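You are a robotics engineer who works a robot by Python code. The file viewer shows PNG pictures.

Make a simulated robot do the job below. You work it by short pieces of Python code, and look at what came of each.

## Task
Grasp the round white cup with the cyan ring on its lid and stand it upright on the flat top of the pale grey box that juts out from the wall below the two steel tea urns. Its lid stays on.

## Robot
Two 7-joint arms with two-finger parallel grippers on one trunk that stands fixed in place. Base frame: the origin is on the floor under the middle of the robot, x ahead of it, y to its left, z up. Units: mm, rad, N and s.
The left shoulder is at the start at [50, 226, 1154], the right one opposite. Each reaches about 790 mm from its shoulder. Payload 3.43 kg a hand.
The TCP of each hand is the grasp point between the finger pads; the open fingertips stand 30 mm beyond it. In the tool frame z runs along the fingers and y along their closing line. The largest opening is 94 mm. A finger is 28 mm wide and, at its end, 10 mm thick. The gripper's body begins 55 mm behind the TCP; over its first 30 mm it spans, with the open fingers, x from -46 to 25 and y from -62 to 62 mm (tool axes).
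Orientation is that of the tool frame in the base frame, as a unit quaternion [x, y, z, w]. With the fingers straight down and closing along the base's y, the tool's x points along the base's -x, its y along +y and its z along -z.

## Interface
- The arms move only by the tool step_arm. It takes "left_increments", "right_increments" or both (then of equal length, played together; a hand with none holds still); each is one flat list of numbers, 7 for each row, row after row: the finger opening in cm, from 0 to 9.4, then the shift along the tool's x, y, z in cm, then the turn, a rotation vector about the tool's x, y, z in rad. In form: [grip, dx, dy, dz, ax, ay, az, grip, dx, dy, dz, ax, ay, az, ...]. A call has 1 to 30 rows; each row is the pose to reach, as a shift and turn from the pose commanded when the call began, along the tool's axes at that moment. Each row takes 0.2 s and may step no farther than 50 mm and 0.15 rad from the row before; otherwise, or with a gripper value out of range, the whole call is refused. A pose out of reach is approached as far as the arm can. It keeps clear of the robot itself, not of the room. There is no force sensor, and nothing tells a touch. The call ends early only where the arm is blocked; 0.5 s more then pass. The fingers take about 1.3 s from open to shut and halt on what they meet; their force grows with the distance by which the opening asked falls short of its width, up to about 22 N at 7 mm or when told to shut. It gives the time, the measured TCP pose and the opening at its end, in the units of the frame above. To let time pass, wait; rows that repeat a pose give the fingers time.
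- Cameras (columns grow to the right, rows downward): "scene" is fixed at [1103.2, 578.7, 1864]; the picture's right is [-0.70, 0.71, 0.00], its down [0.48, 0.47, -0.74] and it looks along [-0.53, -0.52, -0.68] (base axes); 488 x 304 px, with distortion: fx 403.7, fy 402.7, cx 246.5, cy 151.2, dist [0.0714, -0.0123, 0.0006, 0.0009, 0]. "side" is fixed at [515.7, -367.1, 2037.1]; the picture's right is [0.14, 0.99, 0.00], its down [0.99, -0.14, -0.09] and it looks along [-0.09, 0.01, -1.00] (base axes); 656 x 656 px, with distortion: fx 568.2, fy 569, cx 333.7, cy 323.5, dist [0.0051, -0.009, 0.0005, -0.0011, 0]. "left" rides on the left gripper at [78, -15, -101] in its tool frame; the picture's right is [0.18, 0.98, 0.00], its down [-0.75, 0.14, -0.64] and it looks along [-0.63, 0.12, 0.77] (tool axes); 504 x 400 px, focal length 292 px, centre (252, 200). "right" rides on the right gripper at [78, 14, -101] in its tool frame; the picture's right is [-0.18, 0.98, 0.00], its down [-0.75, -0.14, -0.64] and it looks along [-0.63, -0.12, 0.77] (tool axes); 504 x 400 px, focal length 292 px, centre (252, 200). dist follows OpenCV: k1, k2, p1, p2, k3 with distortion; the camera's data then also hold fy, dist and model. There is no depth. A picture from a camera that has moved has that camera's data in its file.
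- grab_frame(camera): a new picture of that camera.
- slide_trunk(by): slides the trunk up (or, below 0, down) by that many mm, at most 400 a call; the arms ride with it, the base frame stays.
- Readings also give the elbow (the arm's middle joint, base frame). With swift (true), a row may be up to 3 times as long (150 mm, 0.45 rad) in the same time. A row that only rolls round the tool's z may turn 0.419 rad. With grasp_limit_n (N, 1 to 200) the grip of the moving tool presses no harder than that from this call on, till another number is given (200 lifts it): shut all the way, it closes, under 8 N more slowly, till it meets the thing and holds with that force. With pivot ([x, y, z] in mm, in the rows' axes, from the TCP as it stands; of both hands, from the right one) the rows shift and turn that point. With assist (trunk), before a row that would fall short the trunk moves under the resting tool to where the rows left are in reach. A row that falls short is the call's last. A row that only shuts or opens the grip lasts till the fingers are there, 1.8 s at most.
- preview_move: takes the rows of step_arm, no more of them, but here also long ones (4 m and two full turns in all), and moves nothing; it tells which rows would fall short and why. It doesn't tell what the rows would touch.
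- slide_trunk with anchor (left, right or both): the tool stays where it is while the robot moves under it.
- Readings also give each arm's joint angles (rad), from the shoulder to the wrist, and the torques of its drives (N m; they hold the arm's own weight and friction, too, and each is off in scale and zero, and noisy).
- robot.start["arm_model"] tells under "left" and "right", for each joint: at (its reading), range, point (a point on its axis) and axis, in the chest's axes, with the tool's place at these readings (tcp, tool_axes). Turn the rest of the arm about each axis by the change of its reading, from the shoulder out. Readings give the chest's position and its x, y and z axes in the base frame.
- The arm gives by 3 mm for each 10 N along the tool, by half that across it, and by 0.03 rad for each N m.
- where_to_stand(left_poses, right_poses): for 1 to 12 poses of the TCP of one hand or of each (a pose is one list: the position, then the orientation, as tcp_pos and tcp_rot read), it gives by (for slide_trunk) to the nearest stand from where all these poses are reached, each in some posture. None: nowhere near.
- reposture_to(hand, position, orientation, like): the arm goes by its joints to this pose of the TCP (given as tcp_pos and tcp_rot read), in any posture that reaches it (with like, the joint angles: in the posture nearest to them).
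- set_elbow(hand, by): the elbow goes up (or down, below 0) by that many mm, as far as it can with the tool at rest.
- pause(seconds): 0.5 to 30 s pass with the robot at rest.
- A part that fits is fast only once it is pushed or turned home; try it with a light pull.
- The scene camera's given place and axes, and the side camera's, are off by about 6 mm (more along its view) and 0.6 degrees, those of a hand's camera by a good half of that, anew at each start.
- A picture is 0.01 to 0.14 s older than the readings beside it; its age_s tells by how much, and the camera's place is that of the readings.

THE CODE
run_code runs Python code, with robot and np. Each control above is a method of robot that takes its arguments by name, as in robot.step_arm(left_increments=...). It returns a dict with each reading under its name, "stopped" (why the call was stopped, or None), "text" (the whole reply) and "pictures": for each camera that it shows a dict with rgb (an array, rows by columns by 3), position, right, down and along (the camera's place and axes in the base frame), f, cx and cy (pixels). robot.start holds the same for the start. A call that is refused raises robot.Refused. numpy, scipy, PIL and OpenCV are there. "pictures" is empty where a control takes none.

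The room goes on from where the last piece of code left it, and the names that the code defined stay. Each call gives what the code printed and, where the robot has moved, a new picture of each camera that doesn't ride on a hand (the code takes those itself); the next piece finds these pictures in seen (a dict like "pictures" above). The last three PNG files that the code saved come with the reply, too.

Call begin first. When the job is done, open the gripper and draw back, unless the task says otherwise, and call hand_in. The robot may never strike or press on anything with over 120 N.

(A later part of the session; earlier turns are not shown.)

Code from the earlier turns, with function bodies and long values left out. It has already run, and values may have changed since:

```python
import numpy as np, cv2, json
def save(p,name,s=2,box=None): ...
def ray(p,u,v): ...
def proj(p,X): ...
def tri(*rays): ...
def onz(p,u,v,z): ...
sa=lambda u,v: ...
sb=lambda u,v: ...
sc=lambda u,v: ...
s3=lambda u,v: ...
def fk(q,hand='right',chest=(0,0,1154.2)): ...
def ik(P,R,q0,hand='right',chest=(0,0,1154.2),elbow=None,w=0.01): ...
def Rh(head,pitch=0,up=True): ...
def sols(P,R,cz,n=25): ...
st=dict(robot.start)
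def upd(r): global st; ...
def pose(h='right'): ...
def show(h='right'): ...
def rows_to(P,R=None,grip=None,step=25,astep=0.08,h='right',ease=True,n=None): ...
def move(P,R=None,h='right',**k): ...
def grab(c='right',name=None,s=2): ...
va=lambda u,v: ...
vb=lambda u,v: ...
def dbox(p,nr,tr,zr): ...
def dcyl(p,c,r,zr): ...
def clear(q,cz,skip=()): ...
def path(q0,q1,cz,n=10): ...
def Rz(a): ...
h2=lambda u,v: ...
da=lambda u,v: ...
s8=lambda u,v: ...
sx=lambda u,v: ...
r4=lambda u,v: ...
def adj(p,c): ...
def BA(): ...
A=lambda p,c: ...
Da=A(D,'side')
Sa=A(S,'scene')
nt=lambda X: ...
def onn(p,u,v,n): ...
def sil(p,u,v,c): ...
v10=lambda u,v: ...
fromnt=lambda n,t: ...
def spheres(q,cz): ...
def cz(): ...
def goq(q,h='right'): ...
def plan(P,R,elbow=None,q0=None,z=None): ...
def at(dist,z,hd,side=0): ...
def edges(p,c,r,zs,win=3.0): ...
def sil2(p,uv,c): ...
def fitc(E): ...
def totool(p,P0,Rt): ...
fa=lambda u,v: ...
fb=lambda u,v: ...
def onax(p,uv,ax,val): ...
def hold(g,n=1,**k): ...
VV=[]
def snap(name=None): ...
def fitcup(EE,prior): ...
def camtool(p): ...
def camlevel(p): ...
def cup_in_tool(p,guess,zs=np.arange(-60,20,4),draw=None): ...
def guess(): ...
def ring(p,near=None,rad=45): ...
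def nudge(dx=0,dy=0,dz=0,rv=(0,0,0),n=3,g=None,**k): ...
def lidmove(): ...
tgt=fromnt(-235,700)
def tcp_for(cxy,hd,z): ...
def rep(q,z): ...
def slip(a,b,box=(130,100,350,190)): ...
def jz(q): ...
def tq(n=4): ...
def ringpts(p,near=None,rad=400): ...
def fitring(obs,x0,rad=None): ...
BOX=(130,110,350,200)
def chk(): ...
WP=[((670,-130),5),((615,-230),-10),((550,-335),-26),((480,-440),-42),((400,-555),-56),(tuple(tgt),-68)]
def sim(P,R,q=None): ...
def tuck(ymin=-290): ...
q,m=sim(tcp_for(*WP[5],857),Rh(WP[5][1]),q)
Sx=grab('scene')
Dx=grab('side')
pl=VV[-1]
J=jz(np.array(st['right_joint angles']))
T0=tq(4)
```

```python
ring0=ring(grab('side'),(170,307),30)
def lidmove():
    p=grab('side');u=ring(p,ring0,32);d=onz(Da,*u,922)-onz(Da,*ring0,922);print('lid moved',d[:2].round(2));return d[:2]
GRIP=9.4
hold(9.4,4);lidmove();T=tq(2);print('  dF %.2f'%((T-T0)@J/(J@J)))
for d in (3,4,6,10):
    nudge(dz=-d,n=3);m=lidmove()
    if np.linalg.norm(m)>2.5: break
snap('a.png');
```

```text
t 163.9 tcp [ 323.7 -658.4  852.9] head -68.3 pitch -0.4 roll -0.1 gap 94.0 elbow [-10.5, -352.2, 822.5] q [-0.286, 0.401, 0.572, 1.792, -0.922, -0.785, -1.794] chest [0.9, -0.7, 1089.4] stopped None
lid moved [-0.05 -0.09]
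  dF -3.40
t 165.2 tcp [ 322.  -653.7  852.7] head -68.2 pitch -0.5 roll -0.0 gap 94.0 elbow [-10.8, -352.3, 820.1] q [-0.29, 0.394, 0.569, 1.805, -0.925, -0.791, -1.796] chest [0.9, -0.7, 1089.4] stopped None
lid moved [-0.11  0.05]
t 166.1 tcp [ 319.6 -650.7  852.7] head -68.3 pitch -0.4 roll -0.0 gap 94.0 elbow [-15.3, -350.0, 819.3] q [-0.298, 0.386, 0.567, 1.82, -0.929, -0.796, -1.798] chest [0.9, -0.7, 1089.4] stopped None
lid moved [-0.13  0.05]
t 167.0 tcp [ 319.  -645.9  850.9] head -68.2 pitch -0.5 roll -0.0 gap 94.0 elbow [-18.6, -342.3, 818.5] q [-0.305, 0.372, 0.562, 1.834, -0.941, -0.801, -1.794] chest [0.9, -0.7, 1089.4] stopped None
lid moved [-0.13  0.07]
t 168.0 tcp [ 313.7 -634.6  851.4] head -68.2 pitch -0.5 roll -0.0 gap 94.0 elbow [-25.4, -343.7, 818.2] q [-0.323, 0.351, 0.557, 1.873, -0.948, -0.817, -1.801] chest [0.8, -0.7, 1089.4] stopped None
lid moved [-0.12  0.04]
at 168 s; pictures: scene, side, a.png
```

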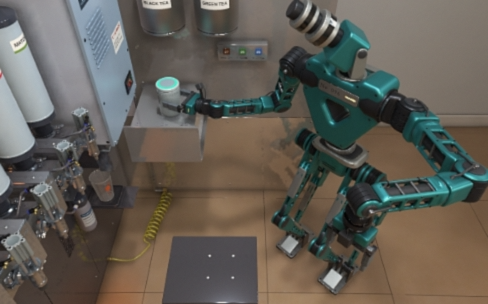

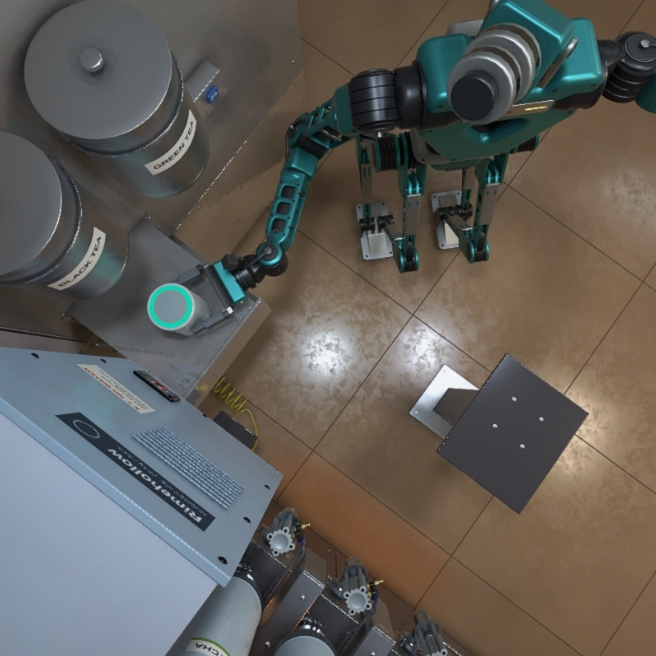

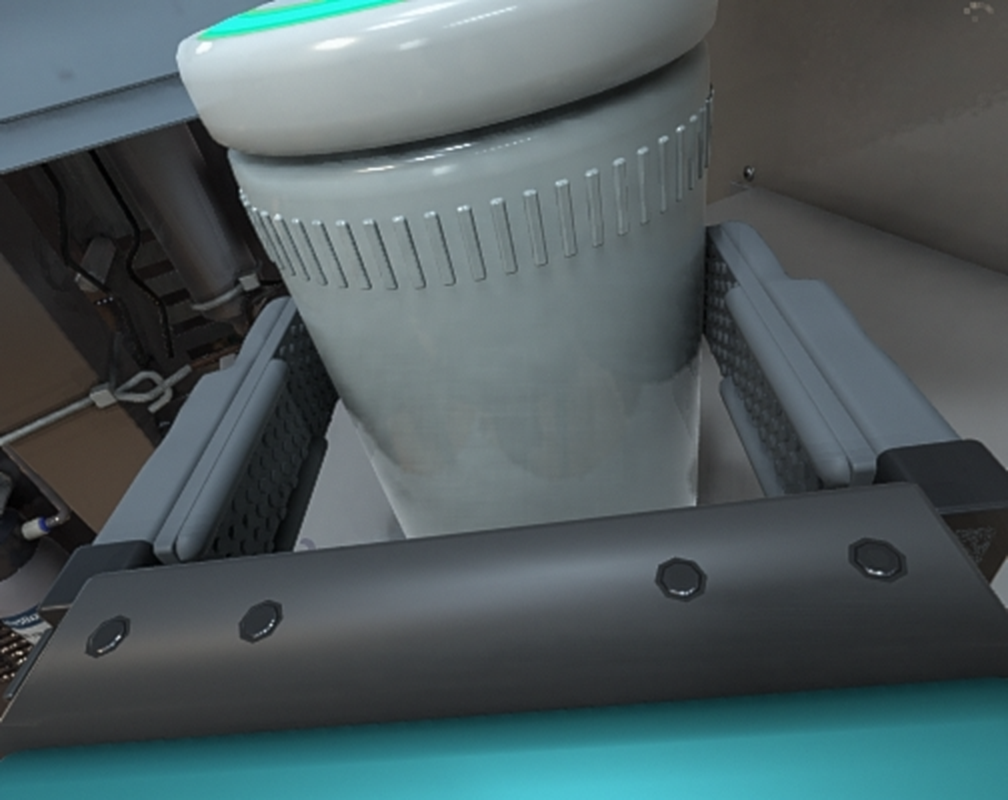

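```python
nudge(dz=-25,n=4);lidmove()
P,R=pose();q,m=sim(P-R[:,2]*50+[0,0,20],R)
move(P-R[:,2]*50+[0,0,20],R,step=12);lidmove()
P2=np.array([335,-490,905.]);q,m=sim(P2,Rh(-75))
if m>40: move(P2,Rh(-75),step=12)
print(rep(np.array(st['right_joint angles']),cz()))
upd(robot.pause(seconds=3));lidmove()
p=snap('a.png');Sx=grab('scene');Dx=grab('side')
save(Sx,'b.png',7,(110,0,290,175));save(Dx,'c.png',4,(40,160,320,440))
X,e=tri(ray(Da,*ring(Dx,ring0,32)),ray(Sa,*ring(Sx,(167,84),15)));print('lid',X,e,nt(X))
cc_=X[:2];ed=edges(A(p,'right'),cc_,47,np.arange(790,875,10),win=4)
print([(sg,int(z),round(float(sil2(A(p,'right'),uv,cc_)),1)) for sg,z,uv,g in ed])
```

```text
t 169.3 tcp [ 304.1 -614.3  853.1] head -68.2 pitch -0.5 roll -0.0 gap 94.0 elbow [-33.4, -325.8, 813.5] q [-0.361, 0.302, 0.539, 1.951, -0.972, -0.845, -1.812] chest [0.9, -0.7, 1089.4] stopped None
lid moved [-0.09  0.03]
   sim [-0.441  0.22   0.505  2.149 -0.983 -0.923 -1.882] [ -60. -301.  816.] (35, 'box', 'hand')
t 171.0 tcp [ 286.3 -564.4  872.2] head -68.3 pitch -0.4 roll -0.0 gap 94.0 elbow [-59.2, -298.8, 813.4] q [-0.438, 0.213, 0.497, 2.145, -0.993, -0.923, -1.878] chest [0.9, -0.6, 1089.4] stopped None
lid moved [-0.12  0.05]
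   sim [-0.165  0.095  0.249  2.188 -1.219 -1.194 -2.085] [  20. -259.  788.] (68, 'box', 'hand')
t 173.7 tcp [ 337.  -492.3  903.7] head -75.1 pitch -0.2 roll 0.1 gap 94.0 elbow [21.2, -259.8, 787.8] q [-0.161, 0.099, 0.25, 2.171, -1.223, -1.194, -2.073] chest [1.0, -0.7, 1089.4] stopped None
[(107, 'box', 'hand'), (172, 'cab', 'hand'), (213, 'green', 'hand')]
lid moved [-0.12  0.04]
lid [ 326.2 -665.3  918.8] [0.3, 0.3] [-237.  702.  919.]
[(1, 790, 48.0), (1, 800, 48.0), (1, 810, 48.2), (1, 820, 48.1), (1, 830, 48.0), (1, 840, 48.0), (1, 850, 47.6), (1, 860, 47.7), (1, 870, 47.8), (-1, 790, -47.4), (-1, 800, -47.5), (-1, 810, -44.0), (-1, 820, -46.9), (-1, 830, -44.0), (-1, 840, -47.7), (-1, 850, -50.0), (-1, 860, -46.0), (-1, 870, -46.0)]
at 177 s; pictures: scene, side, a.png, b.png, c.png
```

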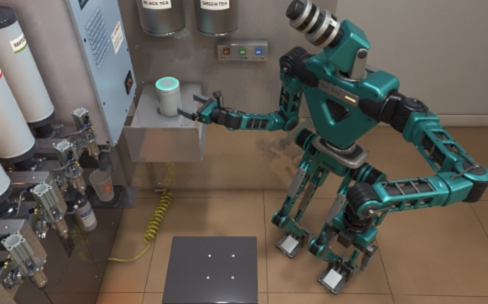

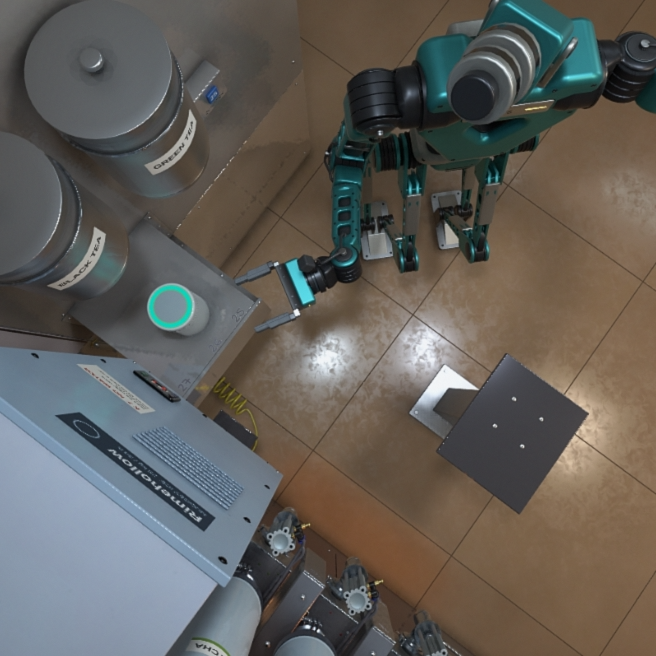

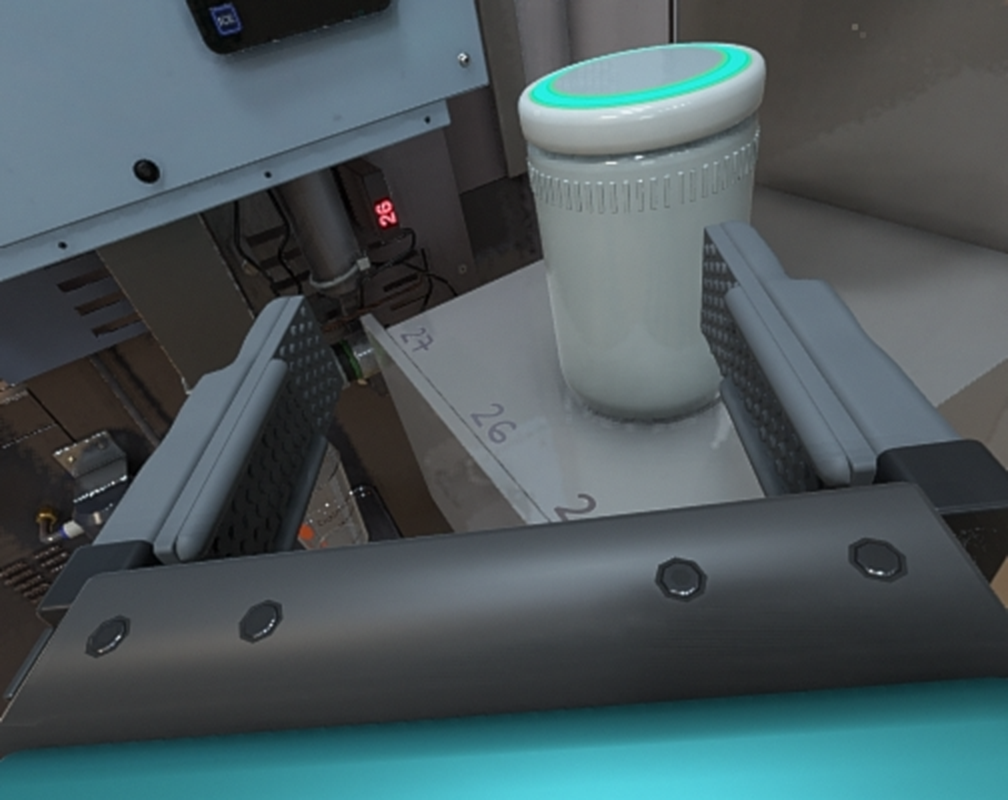

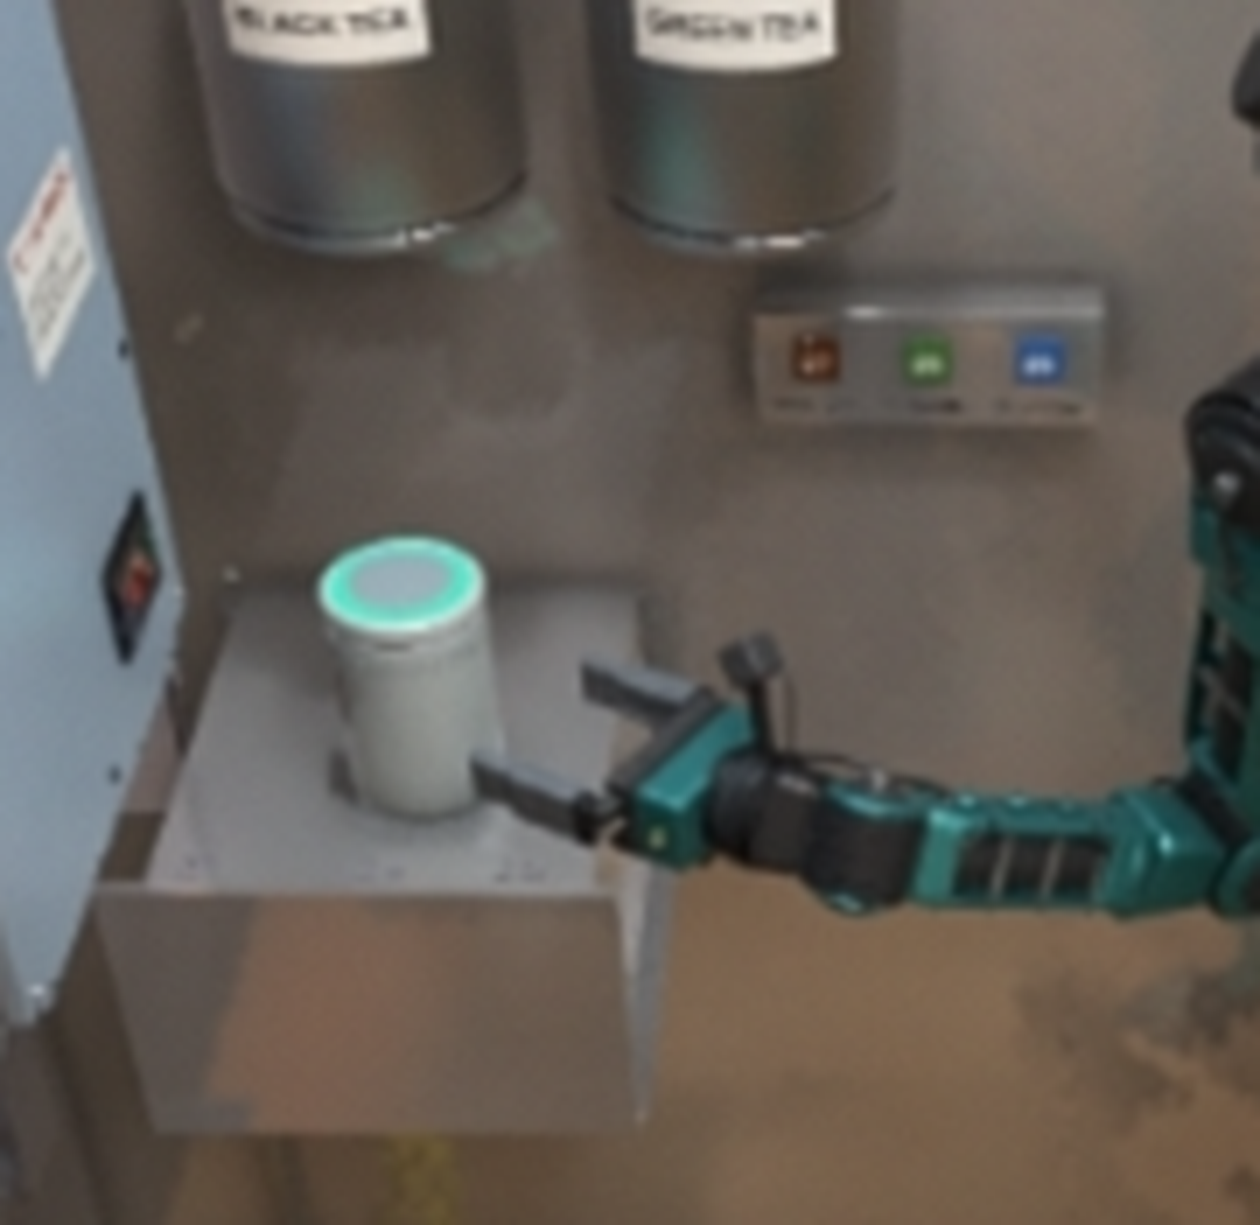

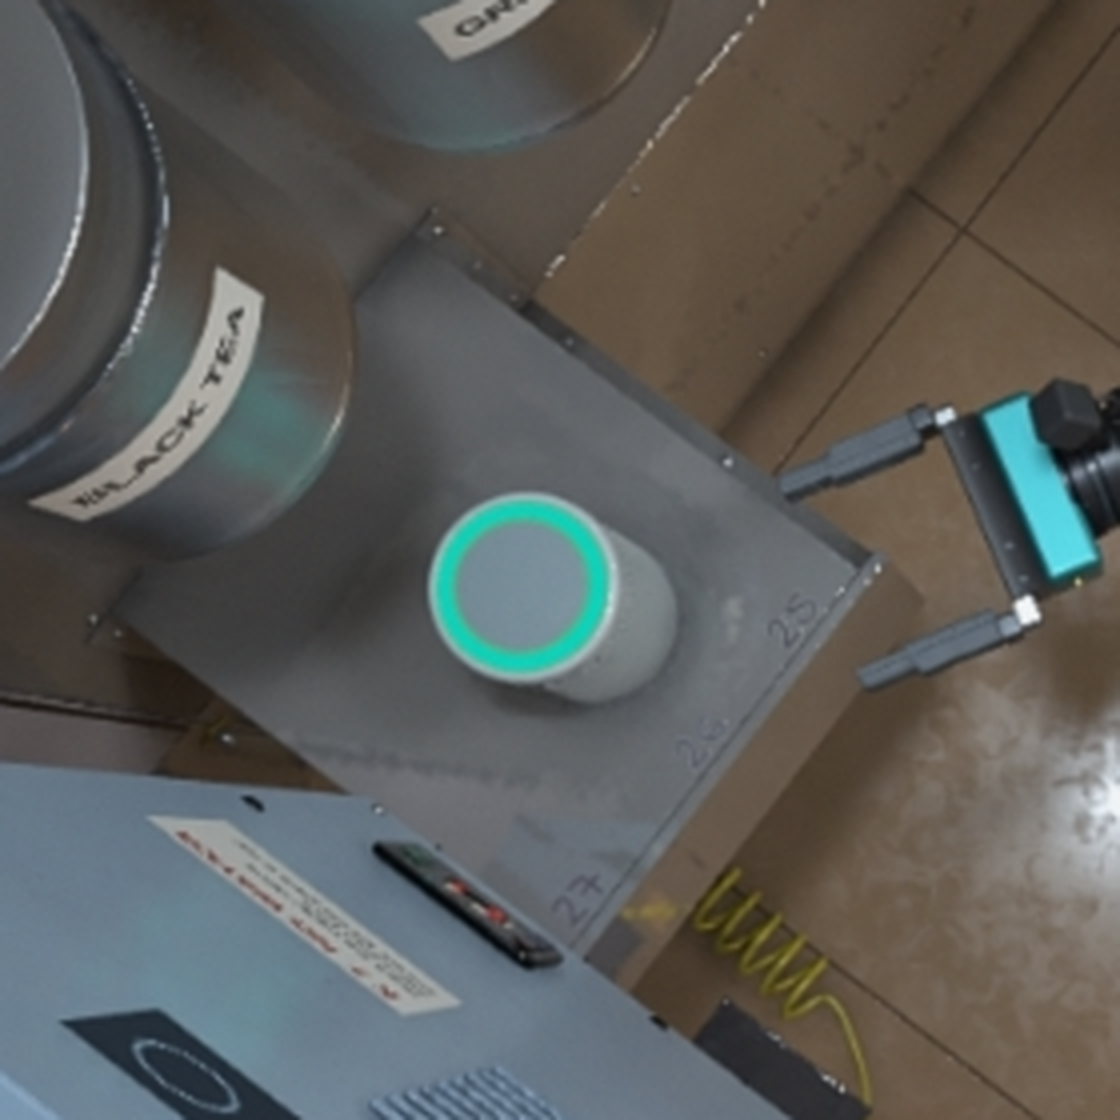

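Request:
hand_in()

```text
Handed in.
```

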